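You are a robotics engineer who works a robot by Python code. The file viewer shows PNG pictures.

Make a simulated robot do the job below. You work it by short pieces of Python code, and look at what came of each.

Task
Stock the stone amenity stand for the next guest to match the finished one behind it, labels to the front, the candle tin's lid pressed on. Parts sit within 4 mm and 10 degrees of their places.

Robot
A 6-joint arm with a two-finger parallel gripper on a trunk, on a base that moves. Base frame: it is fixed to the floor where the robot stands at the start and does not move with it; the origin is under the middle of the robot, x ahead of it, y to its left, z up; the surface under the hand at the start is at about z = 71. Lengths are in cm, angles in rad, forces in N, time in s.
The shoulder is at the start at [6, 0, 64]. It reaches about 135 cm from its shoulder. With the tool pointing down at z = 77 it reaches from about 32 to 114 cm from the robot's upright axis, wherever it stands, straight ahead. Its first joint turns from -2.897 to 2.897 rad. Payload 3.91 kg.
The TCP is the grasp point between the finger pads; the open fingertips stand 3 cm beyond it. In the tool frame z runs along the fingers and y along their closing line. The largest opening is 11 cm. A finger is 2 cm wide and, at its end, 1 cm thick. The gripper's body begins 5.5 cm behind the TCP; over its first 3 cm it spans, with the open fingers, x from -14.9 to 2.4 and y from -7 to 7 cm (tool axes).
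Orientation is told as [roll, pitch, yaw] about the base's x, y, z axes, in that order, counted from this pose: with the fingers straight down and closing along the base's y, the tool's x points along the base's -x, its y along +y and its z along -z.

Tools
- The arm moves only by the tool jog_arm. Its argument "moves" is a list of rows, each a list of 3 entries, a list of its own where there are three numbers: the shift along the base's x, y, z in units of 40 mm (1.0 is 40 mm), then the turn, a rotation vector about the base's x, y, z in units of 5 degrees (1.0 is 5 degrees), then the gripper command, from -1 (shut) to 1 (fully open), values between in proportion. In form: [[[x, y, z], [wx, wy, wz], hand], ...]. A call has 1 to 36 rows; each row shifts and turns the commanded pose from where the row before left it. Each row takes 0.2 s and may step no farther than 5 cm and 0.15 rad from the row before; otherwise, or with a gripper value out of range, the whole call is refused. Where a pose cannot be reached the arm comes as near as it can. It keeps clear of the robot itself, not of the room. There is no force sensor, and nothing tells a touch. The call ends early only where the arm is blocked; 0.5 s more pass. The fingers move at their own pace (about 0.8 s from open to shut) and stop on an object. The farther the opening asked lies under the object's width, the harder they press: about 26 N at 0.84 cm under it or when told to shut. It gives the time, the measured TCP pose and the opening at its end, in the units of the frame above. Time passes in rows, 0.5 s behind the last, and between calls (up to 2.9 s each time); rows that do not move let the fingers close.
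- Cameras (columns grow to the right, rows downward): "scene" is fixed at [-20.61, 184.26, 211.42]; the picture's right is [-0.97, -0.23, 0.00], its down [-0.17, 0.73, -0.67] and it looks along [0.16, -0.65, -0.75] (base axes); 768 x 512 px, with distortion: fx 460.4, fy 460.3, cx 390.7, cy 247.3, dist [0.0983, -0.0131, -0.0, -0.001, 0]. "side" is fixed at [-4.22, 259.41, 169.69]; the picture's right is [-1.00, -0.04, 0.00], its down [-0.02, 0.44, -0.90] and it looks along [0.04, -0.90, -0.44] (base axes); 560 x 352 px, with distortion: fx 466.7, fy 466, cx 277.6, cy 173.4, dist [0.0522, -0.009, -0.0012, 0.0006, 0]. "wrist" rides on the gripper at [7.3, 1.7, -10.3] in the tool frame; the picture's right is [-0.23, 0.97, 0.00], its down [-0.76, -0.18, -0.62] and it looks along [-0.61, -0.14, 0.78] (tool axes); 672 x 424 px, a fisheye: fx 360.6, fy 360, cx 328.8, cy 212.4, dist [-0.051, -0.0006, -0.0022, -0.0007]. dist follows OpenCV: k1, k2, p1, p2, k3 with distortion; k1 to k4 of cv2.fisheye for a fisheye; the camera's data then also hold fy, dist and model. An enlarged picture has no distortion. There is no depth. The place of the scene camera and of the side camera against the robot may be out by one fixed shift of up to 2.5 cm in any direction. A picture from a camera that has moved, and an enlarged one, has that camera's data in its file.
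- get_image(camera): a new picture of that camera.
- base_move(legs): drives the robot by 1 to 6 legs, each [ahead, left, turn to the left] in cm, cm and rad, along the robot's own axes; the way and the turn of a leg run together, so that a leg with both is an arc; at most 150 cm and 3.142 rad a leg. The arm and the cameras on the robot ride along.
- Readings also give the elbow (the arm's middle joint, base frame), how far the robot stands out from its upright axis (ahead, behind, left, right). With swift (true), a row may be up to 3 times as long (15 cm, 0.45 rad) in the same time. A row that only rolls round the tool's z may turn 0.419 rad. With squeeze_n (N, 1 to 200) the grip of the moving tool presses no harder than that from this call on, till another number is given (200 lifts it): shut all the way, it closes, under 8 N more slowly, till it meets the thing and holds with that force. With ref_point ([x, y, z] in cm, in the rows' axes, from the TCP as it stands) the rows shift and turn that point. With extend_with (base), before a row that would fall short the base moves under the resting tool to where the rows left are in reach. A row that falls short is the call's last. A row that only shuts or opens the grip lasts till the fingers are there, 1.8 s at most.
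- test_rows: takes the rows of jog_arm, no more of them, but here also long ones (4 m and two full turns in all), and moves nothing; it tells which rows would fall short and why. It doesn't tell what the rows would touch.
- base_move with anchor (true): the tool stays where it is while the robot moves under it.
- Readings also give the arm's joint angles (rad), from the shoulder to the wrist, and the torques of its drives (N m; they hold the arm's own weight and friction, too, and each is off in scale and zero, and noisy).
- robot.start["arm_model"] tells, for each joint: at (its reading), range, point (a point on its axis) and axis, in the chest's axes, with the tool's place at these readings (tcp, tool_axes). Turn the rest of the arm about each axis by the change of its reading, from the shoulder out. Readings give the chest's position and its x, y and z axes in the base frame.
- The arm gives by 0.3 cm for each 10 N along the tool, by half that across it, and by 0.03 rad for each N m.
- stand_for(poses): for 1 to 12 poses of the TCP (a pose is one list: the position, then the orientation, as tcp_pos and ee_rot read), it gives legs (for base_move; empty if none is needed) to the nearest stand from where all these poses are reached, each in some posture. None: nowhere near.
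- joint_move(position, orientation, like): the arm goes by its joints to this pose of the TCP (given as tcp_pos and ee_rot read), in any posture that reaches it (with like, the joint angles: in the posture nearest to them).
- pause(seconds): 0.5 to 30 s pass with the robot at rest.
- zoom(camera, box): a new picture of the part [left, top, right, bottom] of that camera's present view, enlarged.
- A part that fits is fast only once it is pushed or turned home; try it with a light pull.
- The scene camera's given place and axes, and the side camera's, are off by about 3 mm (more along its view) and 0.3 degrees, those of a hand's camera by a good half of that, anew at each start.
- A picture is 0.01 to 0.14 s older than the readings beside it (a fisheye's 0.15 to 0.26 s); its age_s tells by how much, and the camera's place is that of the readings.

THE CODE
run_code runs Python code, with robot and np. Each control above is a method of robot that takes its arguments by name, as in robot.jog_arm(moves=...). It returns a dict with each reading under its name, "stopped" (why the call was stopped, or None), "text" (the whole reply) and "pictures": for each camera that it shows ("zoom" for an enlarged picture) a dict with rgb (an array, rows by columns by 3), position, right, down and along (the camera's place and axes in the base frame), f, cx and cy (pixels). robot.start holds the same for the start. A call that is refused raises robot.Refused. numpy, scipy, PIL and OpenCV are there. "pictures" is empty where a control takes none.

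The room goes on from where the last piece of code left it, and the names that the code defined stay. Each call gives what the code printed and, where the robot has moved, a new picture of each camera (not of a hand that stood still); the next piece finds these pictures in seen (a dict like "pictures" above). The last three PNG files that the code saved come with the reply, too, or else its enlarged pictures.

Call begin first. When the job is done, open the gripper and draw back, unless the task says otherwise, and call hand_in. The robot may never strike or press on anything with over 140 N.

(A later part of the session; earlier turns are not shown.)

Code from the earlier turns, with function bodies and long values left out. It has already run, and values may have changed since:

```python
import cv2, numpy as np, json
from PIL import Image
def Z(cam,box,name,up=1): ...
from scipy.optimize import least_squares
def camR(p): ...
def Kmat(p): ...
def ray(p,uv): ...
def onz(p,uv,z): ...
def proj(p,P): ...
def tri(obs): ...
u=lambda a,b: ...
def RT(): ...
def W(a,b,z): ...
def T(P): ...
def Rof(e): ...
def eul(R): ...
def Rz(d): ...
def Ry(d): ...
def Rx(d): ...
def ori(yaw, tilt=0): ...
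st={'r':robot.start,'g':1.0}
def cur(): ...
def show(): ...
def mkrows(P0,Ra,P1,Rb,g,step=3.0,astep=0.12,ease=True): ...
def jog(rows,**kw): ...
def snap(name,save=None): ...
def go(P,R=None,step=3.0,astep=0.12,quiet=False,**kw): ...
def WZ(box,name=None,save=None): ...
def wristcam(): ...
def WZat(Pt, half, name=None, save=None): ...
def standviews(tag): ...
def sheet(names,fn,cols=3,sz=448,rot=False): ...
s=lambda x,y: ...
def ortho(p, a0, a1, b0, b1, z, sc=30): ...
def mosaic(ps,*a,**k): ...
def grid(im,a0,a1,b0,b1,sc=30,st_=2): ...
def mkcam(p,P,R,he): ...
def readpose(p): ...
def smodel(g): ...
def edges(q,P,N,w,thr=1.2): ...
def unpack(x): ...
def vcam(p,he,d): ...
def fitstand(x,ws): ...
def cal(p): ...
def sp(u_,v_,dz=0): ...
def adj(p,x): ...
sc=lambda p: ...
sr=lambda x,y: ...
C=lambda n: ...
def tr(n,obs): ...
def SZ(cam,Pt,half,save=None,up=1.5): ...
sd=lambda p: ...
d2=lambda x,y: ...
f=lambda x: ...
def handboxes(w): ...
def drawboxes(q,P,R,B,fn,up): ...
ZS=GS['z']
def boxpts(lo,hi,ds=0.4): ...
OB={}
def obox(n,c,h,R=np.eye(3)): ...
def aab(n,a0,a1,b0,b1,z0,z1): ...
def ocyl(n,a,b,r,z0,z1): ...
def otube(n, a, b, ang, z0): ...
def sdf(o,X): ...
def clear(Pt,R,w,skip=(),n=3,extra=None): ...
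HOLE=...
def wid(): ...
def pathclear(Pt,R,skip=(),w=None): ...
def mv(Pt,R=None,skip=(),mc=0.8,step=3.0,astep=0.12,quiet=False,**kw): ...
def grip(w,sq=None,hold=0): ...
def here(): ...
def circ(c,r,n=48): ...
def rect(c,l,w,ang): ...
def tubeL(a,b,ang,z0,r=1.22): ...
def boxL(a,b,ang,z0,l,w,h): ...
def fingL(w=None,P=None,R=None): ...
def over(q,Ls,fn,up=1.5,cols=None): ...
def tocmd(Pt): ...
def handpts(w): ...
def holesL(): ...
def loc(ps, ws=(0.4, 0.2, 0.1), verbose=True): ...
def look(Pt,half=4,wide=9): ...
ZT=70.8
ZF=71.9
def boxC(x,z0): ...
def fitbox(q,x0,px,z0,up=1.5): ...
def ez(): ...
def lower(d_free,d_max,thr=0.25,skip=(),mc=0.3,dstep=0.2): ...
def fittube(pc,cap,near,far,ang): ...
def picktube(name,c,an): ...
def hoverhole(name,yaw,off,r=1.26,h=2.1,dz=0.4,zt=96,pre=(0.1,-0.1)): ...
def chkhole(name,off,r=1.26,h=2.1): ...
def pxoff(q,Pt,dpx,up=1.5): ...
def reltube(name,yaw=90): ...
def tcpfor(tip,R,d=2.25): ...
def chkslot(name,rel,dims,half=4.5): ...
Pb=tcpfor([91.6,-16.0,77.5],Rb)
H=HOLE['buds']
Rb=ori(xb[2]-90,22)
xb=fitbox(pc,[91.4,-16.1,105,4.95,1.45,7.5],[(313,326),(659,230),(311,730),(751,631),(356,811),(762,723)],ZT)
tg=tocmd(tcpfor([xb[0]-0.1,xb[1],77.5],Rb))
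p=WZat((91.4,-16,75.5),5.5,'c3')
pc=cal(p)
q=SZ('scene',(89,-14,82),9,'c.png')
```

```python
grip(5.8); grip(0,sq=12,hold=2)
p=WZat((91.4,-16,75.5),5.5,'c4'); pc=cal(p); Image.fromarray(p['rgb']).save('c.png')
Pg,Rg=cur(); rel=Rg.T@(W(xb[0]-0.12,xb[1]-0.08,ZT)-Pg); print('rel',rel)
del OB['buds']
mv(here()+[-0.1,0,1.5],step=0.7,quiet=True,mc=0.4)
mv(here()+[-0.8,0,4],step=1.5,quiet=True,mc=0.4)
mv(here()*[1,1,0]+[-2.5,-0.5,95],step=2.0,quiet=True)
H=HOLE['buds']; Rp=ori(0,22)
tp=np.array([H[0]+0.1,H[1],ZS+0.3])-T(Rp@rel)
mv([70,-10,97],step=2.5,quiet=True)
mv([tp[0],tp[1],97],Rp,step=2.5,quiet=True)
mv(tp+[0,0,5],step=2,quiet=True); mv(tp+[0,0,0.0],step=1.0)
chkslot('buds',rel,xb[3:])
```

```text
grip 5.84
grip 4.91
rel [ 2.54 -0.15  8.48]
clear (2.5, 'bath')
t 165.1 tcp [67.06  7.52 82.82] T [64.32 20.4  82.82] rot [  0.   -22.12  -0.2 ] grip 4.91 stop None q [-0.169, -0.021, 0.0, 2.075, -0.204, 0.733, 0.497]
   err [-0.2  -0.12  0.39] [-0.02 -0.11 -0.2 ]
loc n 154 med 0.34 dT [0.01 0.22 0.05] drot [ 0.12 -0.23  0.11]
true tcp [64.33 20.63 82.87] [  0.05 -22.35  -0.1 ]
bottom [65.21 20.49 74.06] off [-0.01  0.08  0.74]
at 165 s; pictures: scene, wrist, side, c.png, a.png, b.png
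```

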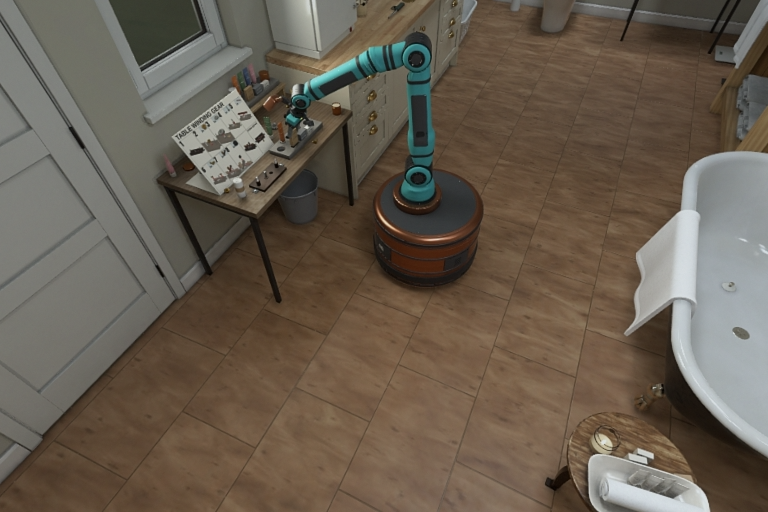

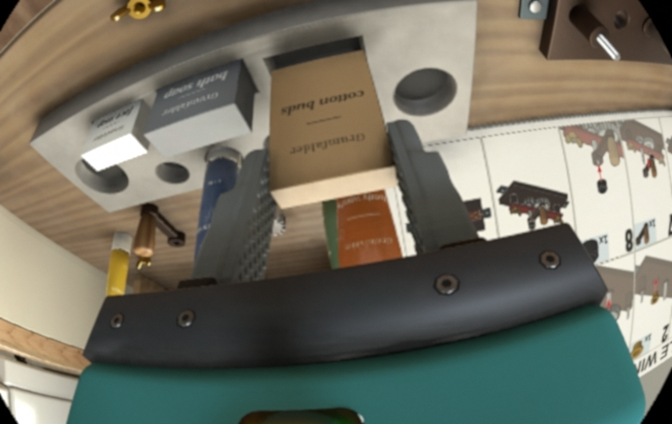

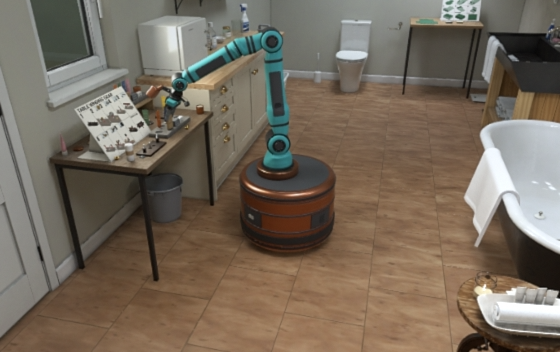

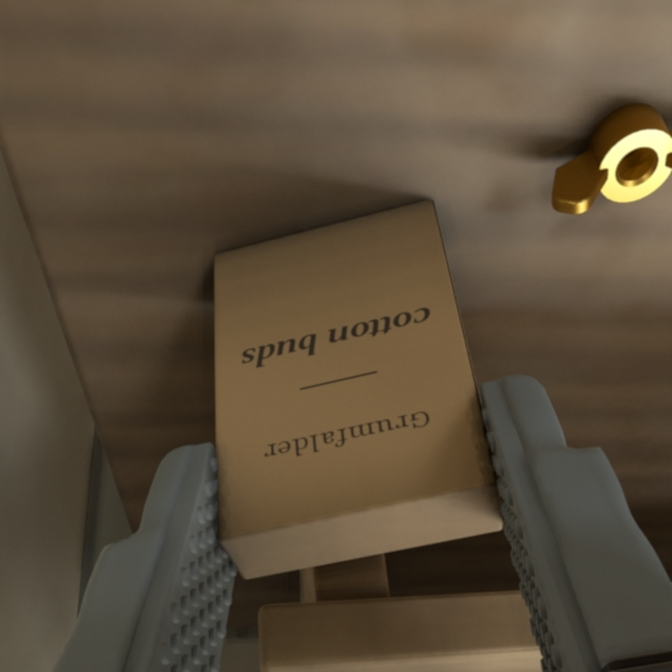

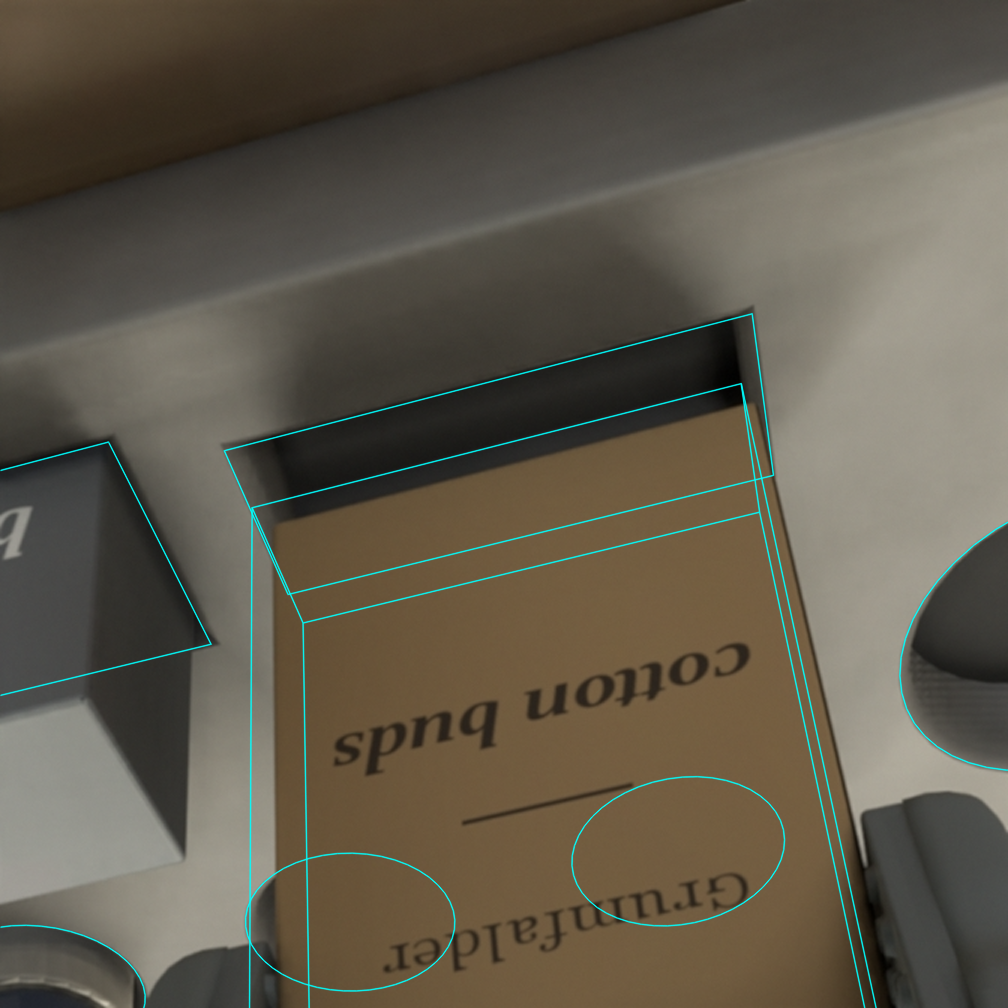

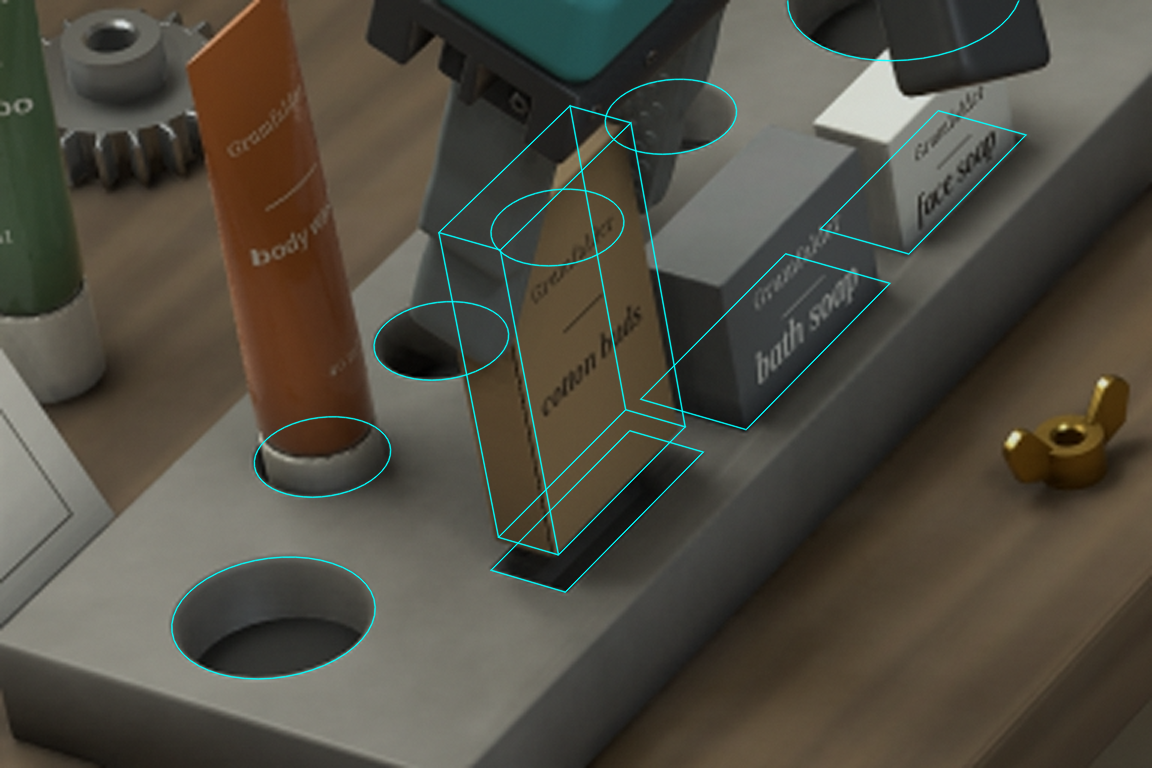

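```python
A_=tr('c1',[(st['pc'],u(273,522)),(st['q'],u(676,431))]); B_=tr('c2',[(st['pc'],u(755,403)),(st['q'],u(549,554))])
m=(A_+B_)/2+[0.73,0,0]; print(m-H, np.degrees(np.arctan2(*(B_-A_)[1::-1])))
rel=st['true'][1].T@(W(*m)-st['true'][0]); print(rel)
d=m-H; mv(here()-[d[0],d[1],d[2]-0.3],step=1)
chkslot('buds',rel,xb[3:])
```

```text
c1 [64.67 18.04 73.99] [0.05, 0.05]
c2 [64.65 23.01 74.1 ] [0.03, 0.03]
[0.17 0.11 0.74] 90.25567238093355
[ 2.37 -0.11  8.56]
clear (2.1, 'bath')
t 165.7 tcp [66.94  7.57 82.38] T [64.19 20.43 82.38] rot [  0.   -22.12  -0.2 ] grip 4.91 stop None q [-0.169, -0.019, 0.0, 2.082, -0.208, 0.723, 0.499]
   err [-0.12  0.01  0.39] [-0.02 -0.11 -0.2 ]
loc n 138 med 0.35 dT [0.06 0.17 0.01] drot [ 0.06 -0.15  0.11]
true tcp [64.26 20.6  82.39] [  0.06 -22.26  -0.1 ]
bottom [65.31 20.5  73.57] off [0.09 0.09 0.26]
at 166 s; pictures: scene, wrist, side, a.png, b.png
```

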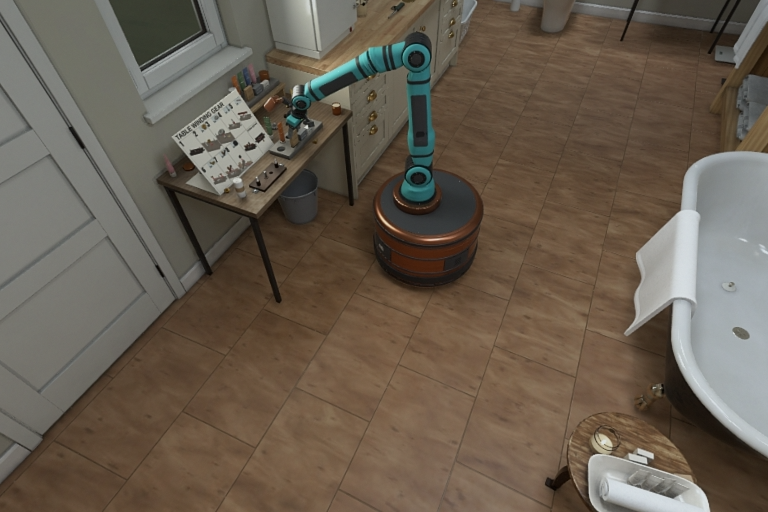

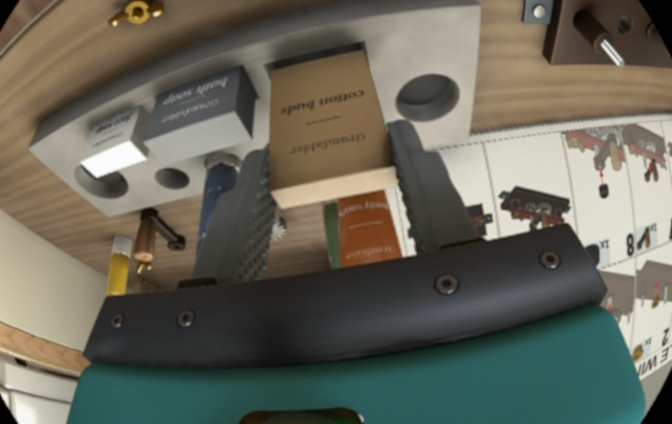

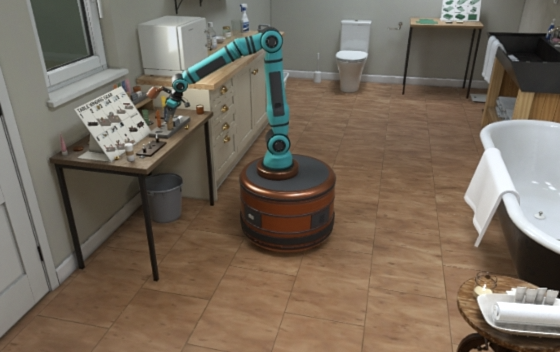

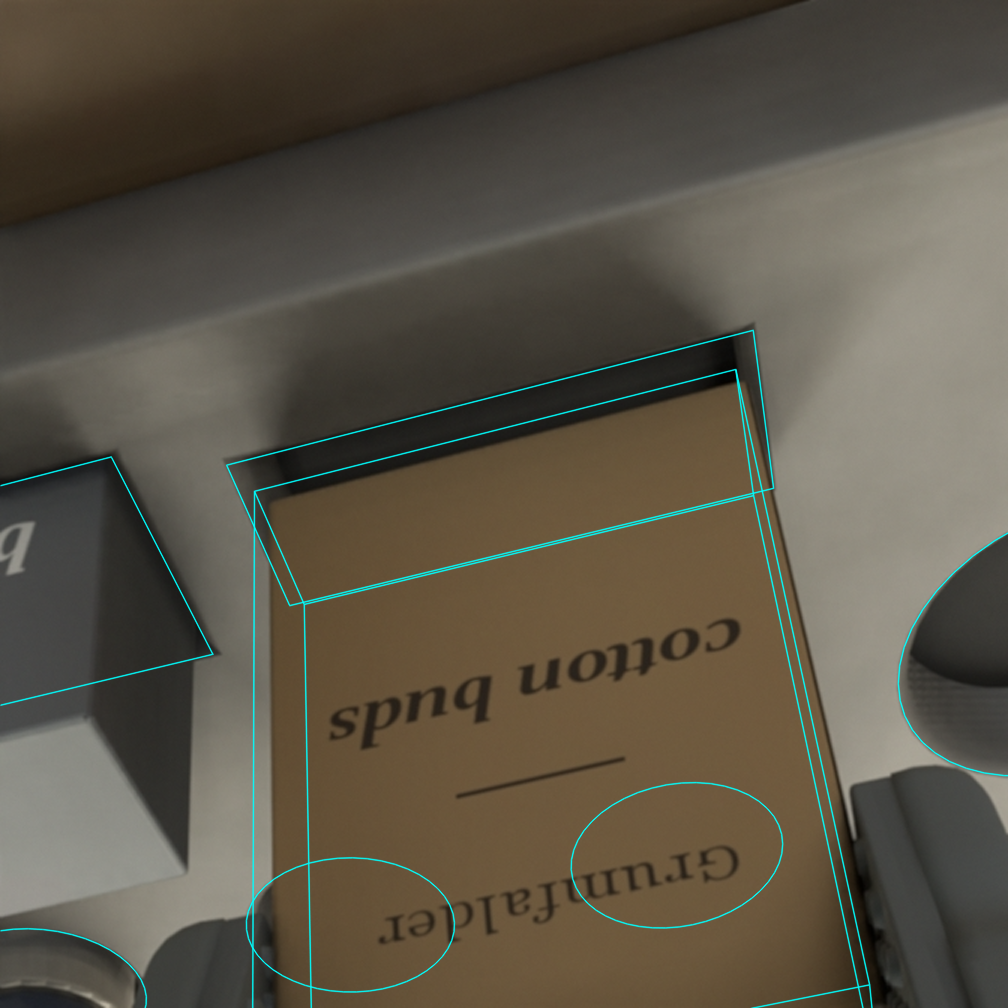

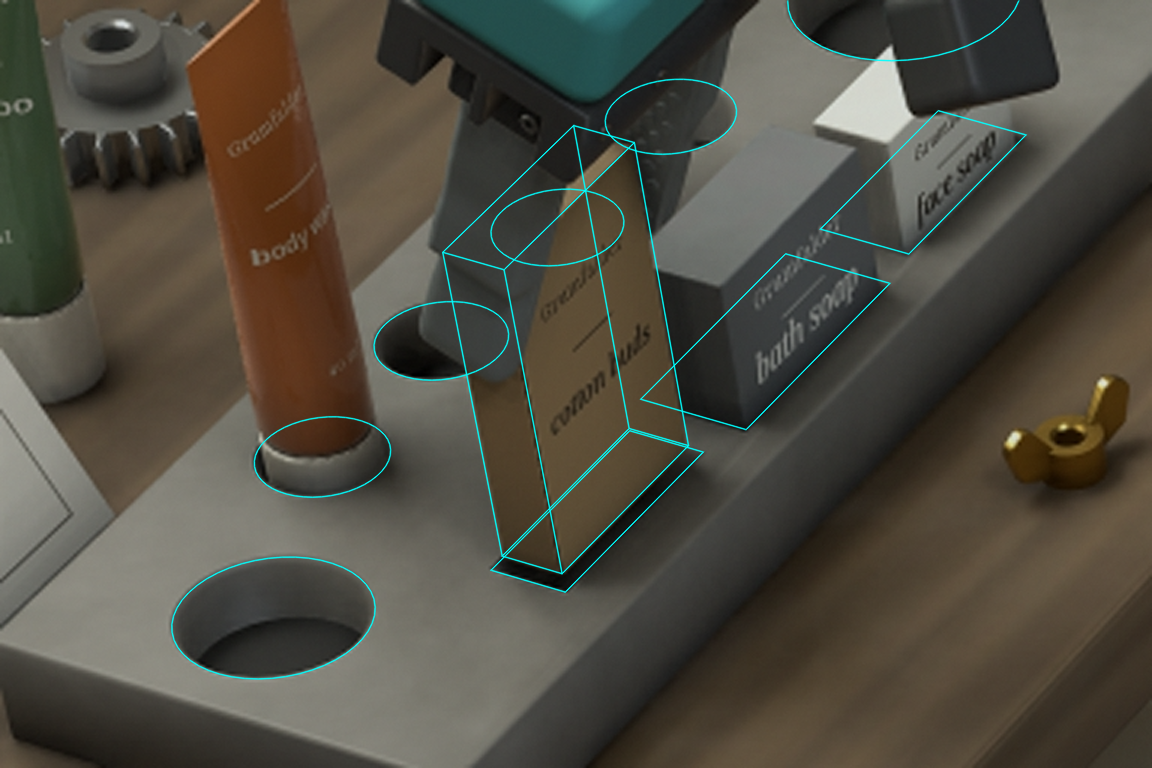

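```python
mv(here()+[-0.08,-0.08,0],quiet=True)
ok=lower(1.4,1.8,0.15); print(ok); show()
chkslot('buds',rel,xb[3:])
```

```text
dz 0.7 ez 0.15
 dz 1.4 ez 0.28
early contact
False
t 168.1 tcp [66.94  7.44 80.95] T [64.22 20.3  80.95] rot [  0.   -22.17  -0.2 ] grip 4.91 stop None q [-0.168, -0.01, 0.0, 2.101, -0.213, 0.695, 0.506]
loc n 107 med 0.34 dT [-0.11  0.1  -0.04] drot [ 0.17 -0.14  0.17]
true tcp [64.11 20.4  80.91] [  0.11 -22.3   -0.06]
bottom [65.16 20.3  72.09] off [-0.06 -0.11 -1.22]
at 168 s; pictures: scene, wrist, side, a.png, b.png
```

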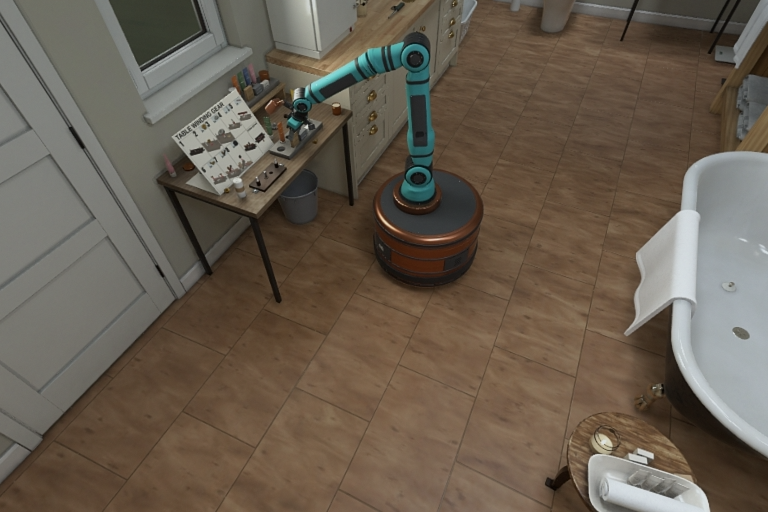

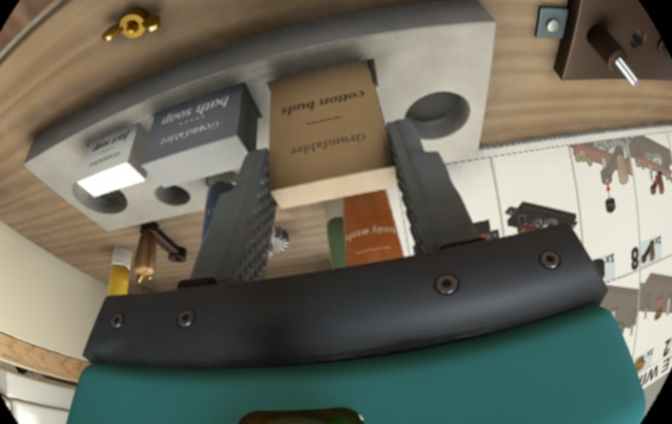

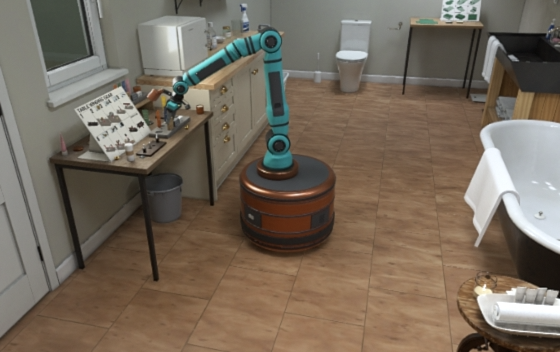

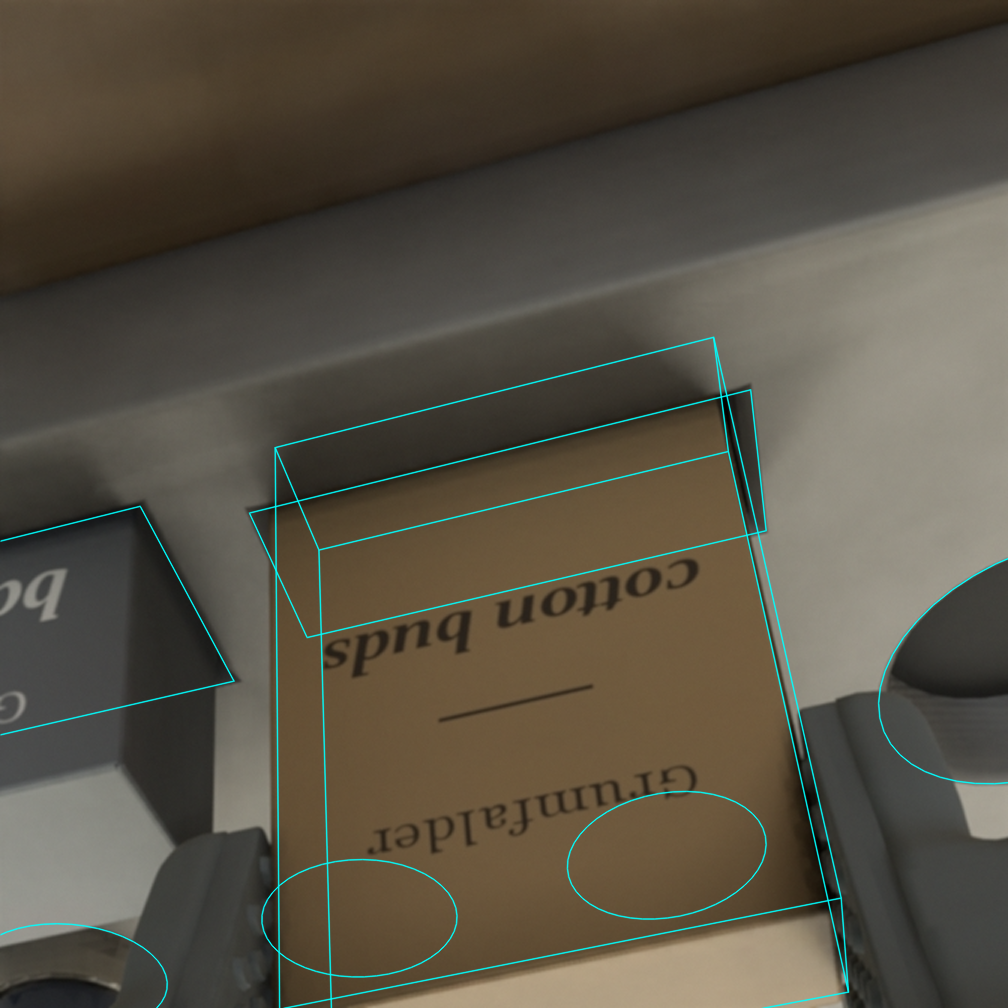

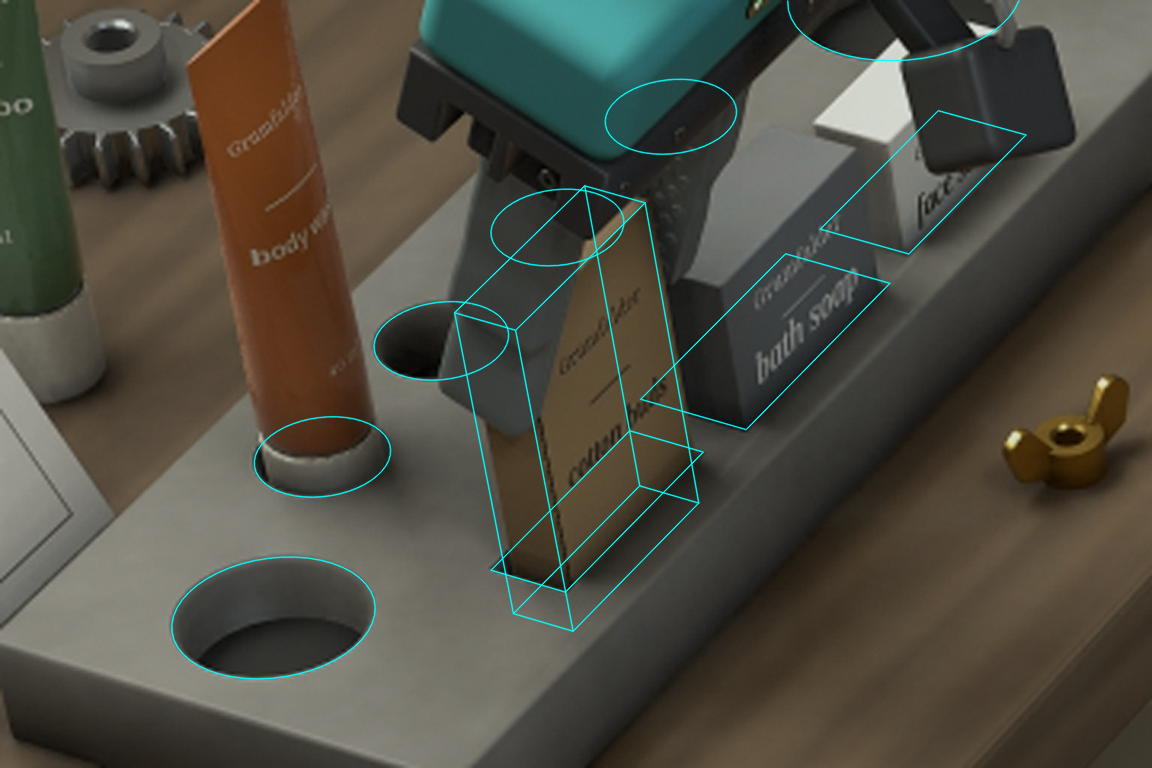

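```python
mv(here()+[0,0.05,-0.2],quiet=True,mc=0.2)
grip(5.4); grip(6.0)
mv(here()+[0,0,3.5],step=1.0,quiet=True,mc=0.2); obox('buds',[H[0],H[1],ZF+3.77],[2.5,.75,3.77],Rz(90))
mv(here()*[1,1,0]+[-2,0,93],quiet=True)
q=SZ('scene',(H[0],H[1],76),6); over(q,holesL()+boxL(H[0],H[1],90,ZF,4.98,1.47,7.5),'b.png')
grip(7.5)
mv([62,-16.4,92],ori(20),quiet=True)
mv([62,-16.4,83])
p=WZat((62,-16.4,74),4.5,'t1'); pc=cal(p)
over(pc,[circ((62,-16.4,ZT),2.4),circ((62,-16.4,ZT+5.1),2.25)]+fingL(wid(),*readpose(p)),'a.png')
q=SZ('scene',(62,-16.4,74),4,'c.png')
```

```text
grip 5.36
grip 5.95
grip 7.44
clear (3.1, 'counter')
t 179.2 tcp [ 57.56 -28.25  83.16] T [ 61.95 -16.53  83.16] rot [ 0.06 -0.23 19.51] grip 7.44 stop None q [0.503, 0.038, 0.0, 1.974, 0.005, 1.124, -0.651]
   err [-0.07 -0.12  0.16] [ 0.09 -0.22 -0.49]
at 179 s; pictures: scene, wrist, side, b.png, a.png, c.png
```

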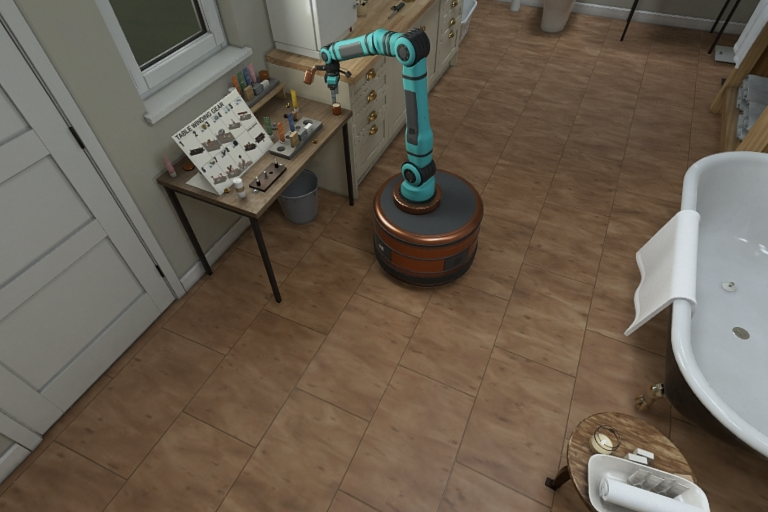

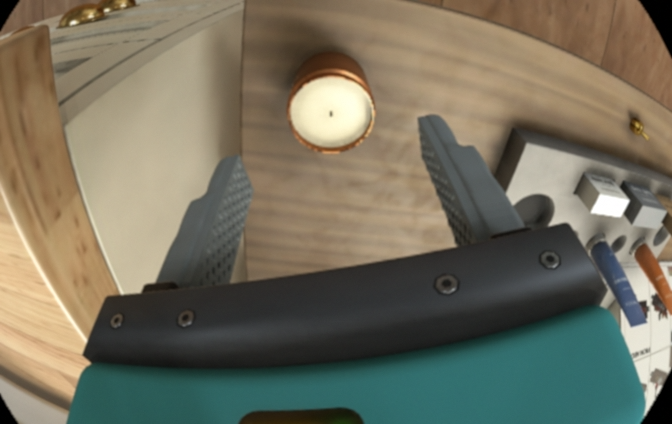

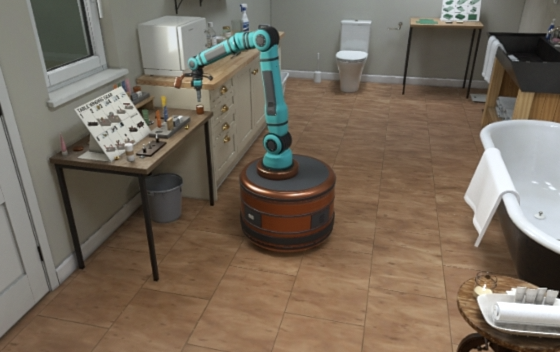

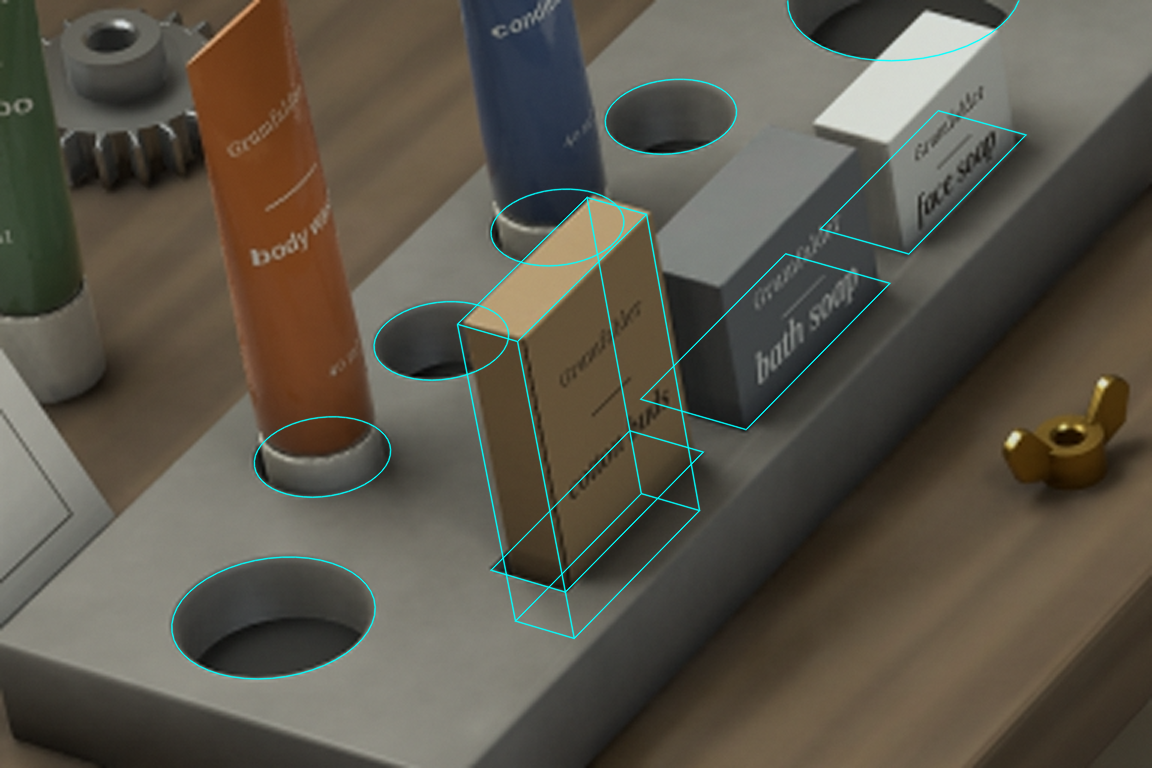

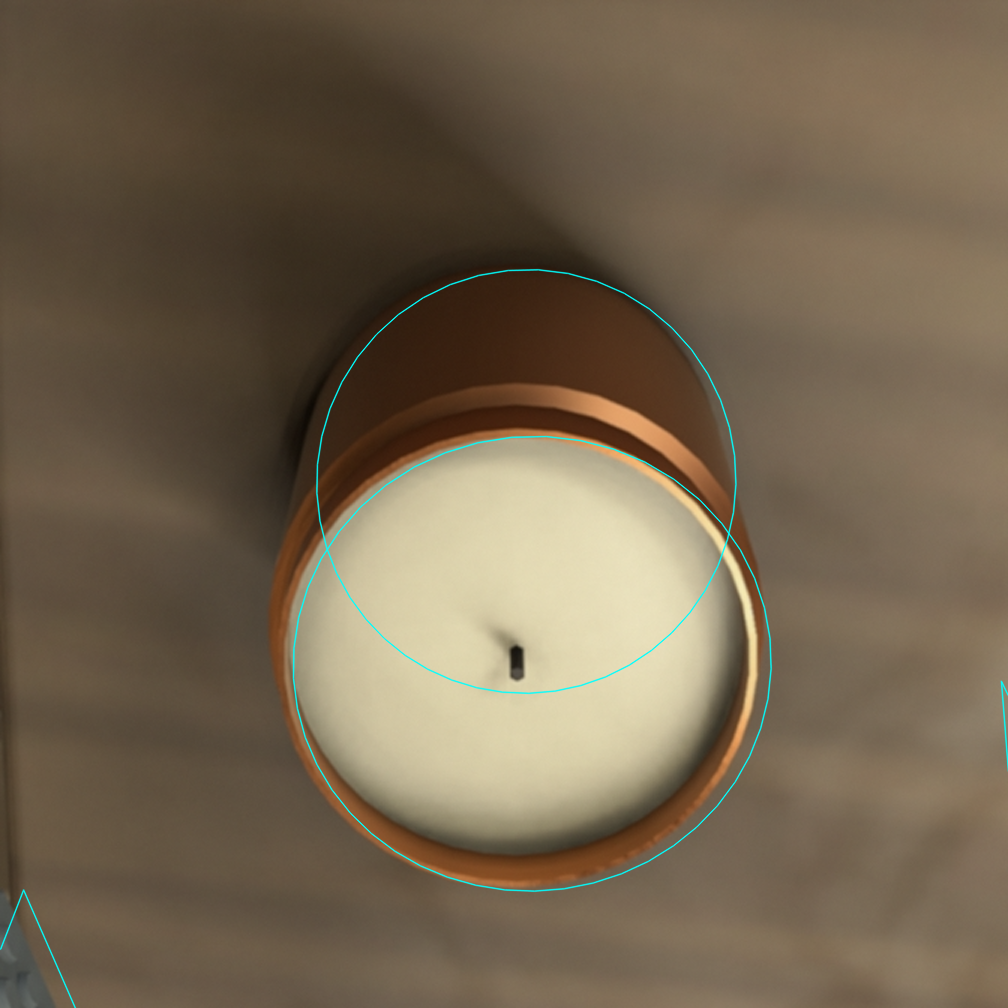

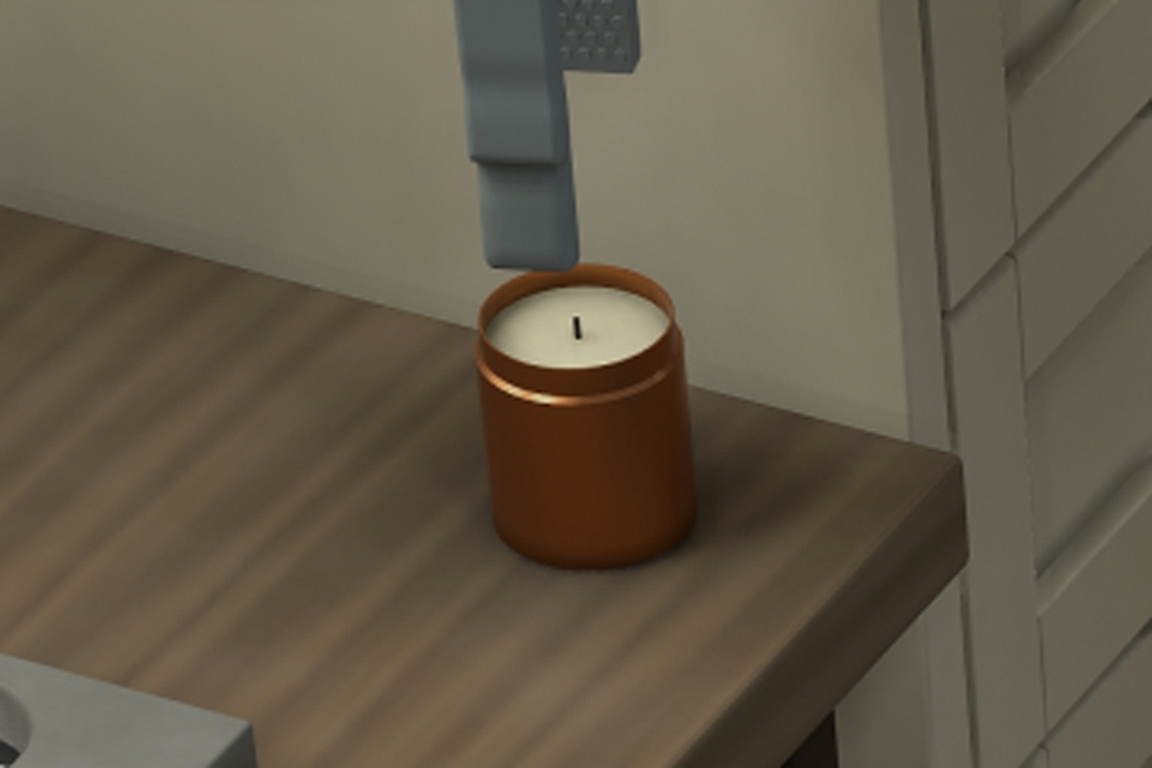

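```python
def fitcirc(q,px,z,up=1.5,r0=None):
    X=np.array([T(onz(q,(np.array(k)+.5)/up-.5,z)) for k in px])[:,:2]
    f=(lambda x:np.linalg.norm(X-x[:2],axis=1)-x[2]) if r0 is None else (lambda x:np.r_[np.linalg.norm(X-x[:2],axis=1)-r0,x[2]-r0])
    r=least_squares(f,np.r_[X.mean(0),2]); return r.x,np.abs(r.fun).max()
c,e=fitcirc(pc,[(520,429),(757,660),(520,886),(283,660),(690,495),(350,497),(690,818),(350,822)],ZT+5.15); print(c,e)
H=HOLE['tin']; print(clear([H[0],H[1],77.6],ori(20),6,[],4))
tg=tocmd([c[0],c[1],76.5]); tg[:2]+=(Rz(20)@[0,0.04,0])[:2]
mv([tg[0],tg[1],80],skip=['tin'],quiet=True); mv(tg,skip=['tin'],step=1.2)
grip(5.8); grip(0,sq=18,hold=2); off=cur()[0][2]-ZT; print(off); del OB['tin']
mv(here()+[0,0,2],step=1,quiet=True)
mv(here()*[1,1,0]+[0,0,85],step=2,quiet=True)
hoverhole('tin',20,off,r=2.4,h=4.3,dz=0.1,zt=85,pre=(0.1,-0.05))
```

```text
[ 61.94 -16.52   2.24] 0.02502740705177331
[(1.0, 'face'), (1.3, 'stand'), (2.6, 'blue'), (3.9, 'table')]
clear (2.6, 'table')
t 181.8 tcp [ 57.55 -27.98  76.63] T [ 61.89 -16.27  76.63] rot [ 0.06 -0.34 19.57] grip 7.44 stop None q [0.499, 0.082, 0.0, 2.051, 0.005, 1.004, -0.649]
   err [-0.07  0.1   0.29] [ 0.11 -0.33 -0.43]
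grip 5.77
grip 4.68
5.829999999999998
clear (1.6, 'face')
t 192.1 tcp [ 68.1  -12.51  79.49] T [69.23  0.96 79.49] rot [-0.17 -0.17 19.68] grip 4.68 stop None q [0.199, 0.136, 0.0, 1.927, -0.002, 1.073, -0.346]
   err [-0.27  0.03  0.25] [-0.14 -0.2  -0.32]
loc n 45 med 0.35 dT [ 0.1  -0.03  0.14] drot [ 0.08 -0.19  0.13]
true tcp [69.34  0.92 79.63] [-0.15 -0.22 19.74]
zb 73.803253988711
at 192 s; pictures: scene, wrist, side, a.png, b.png
```

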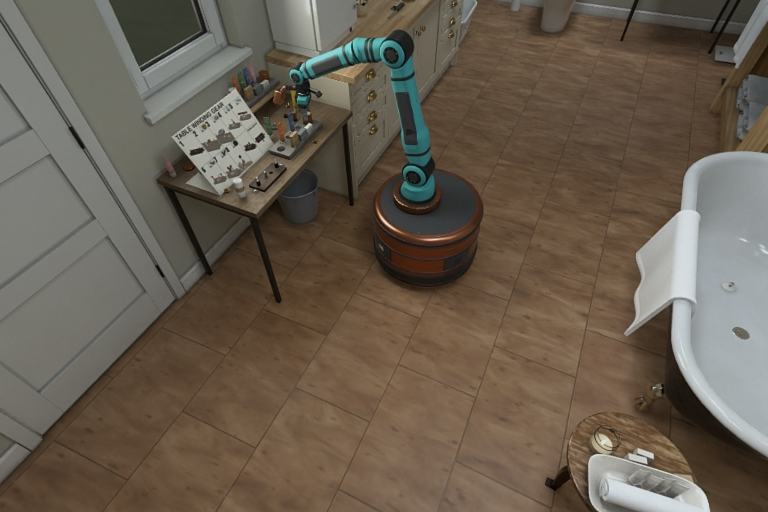

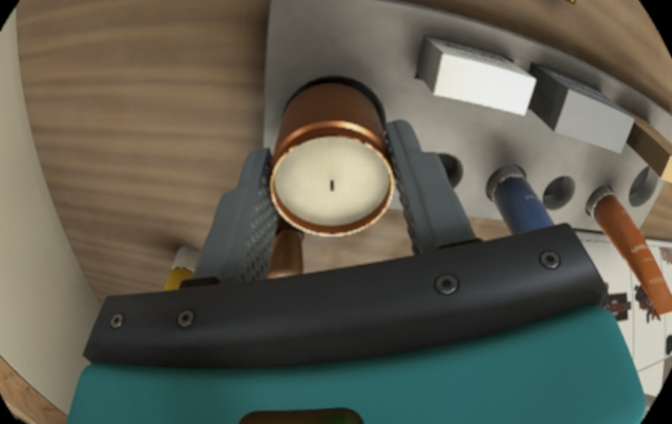

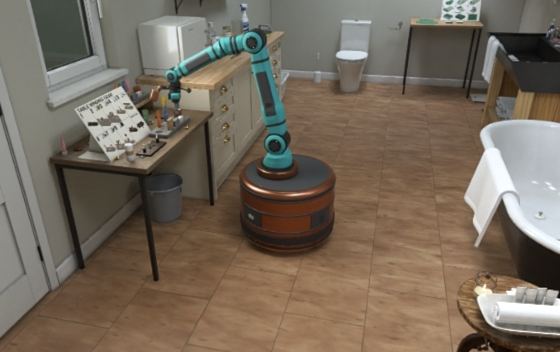

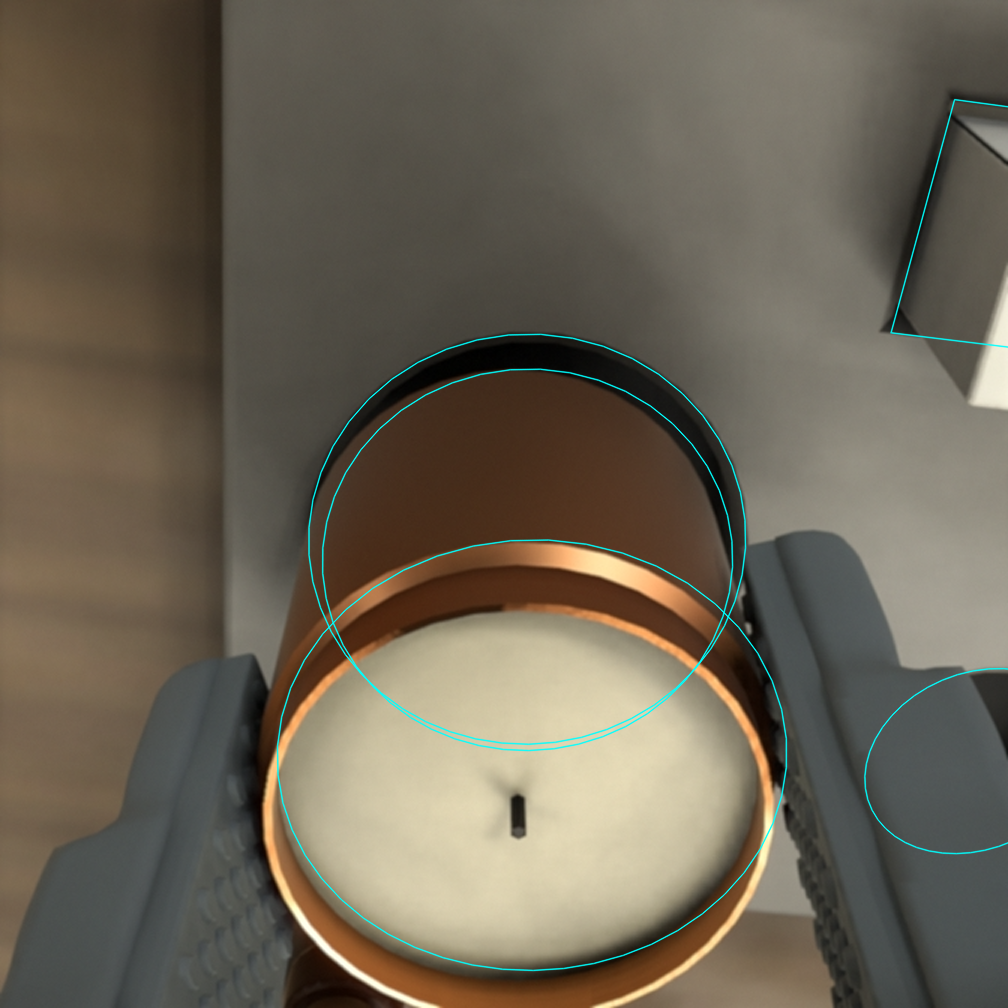

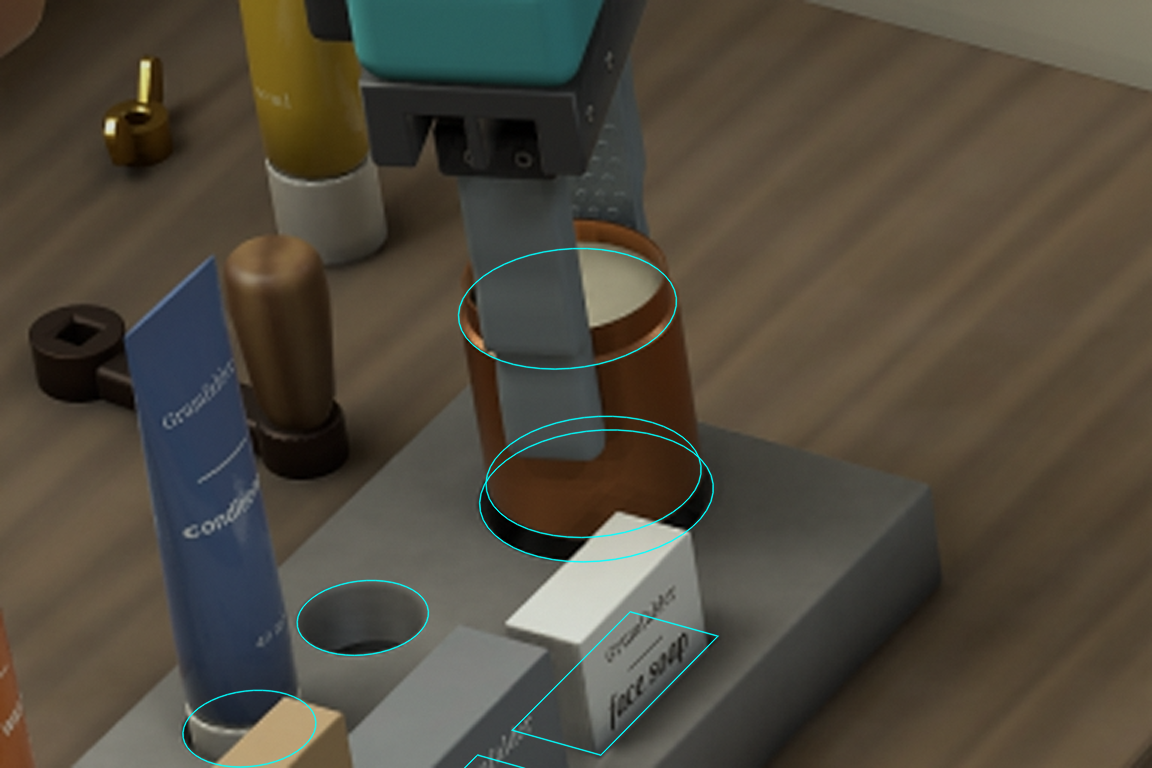

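```python
mv(here()+[-0.02,0.12,0],quiet=True)
ok=lower(1.6,2.0,0.22); print(ok); show()
chkhole('tin',off,2.4,4.3)
```

```text
dz 0.53 ez 0.04
 dz 1.07 ez 0.55
early contact
False
t 194.4 tcp [ 68.11 -12.36  79.02] T [69.21  1.1  79.02] rot [-0.23 -0.06 19.68] grip 4.68 stop None q [0.197, 0.141, 0.0, 1.932, -0.002, 1.063, -0.344]
loc n 37 med 0.28 dT [ 0.13 -0.02 -0.09] drot [ 0.01 -0.1   0.06]
true tcp [69.35  1.08 78.93] [-0.16 -0.23 19.73]
zb 73.09778771625005
at 194 s; pictures: scene, wrist, side, a.png, b.png
```

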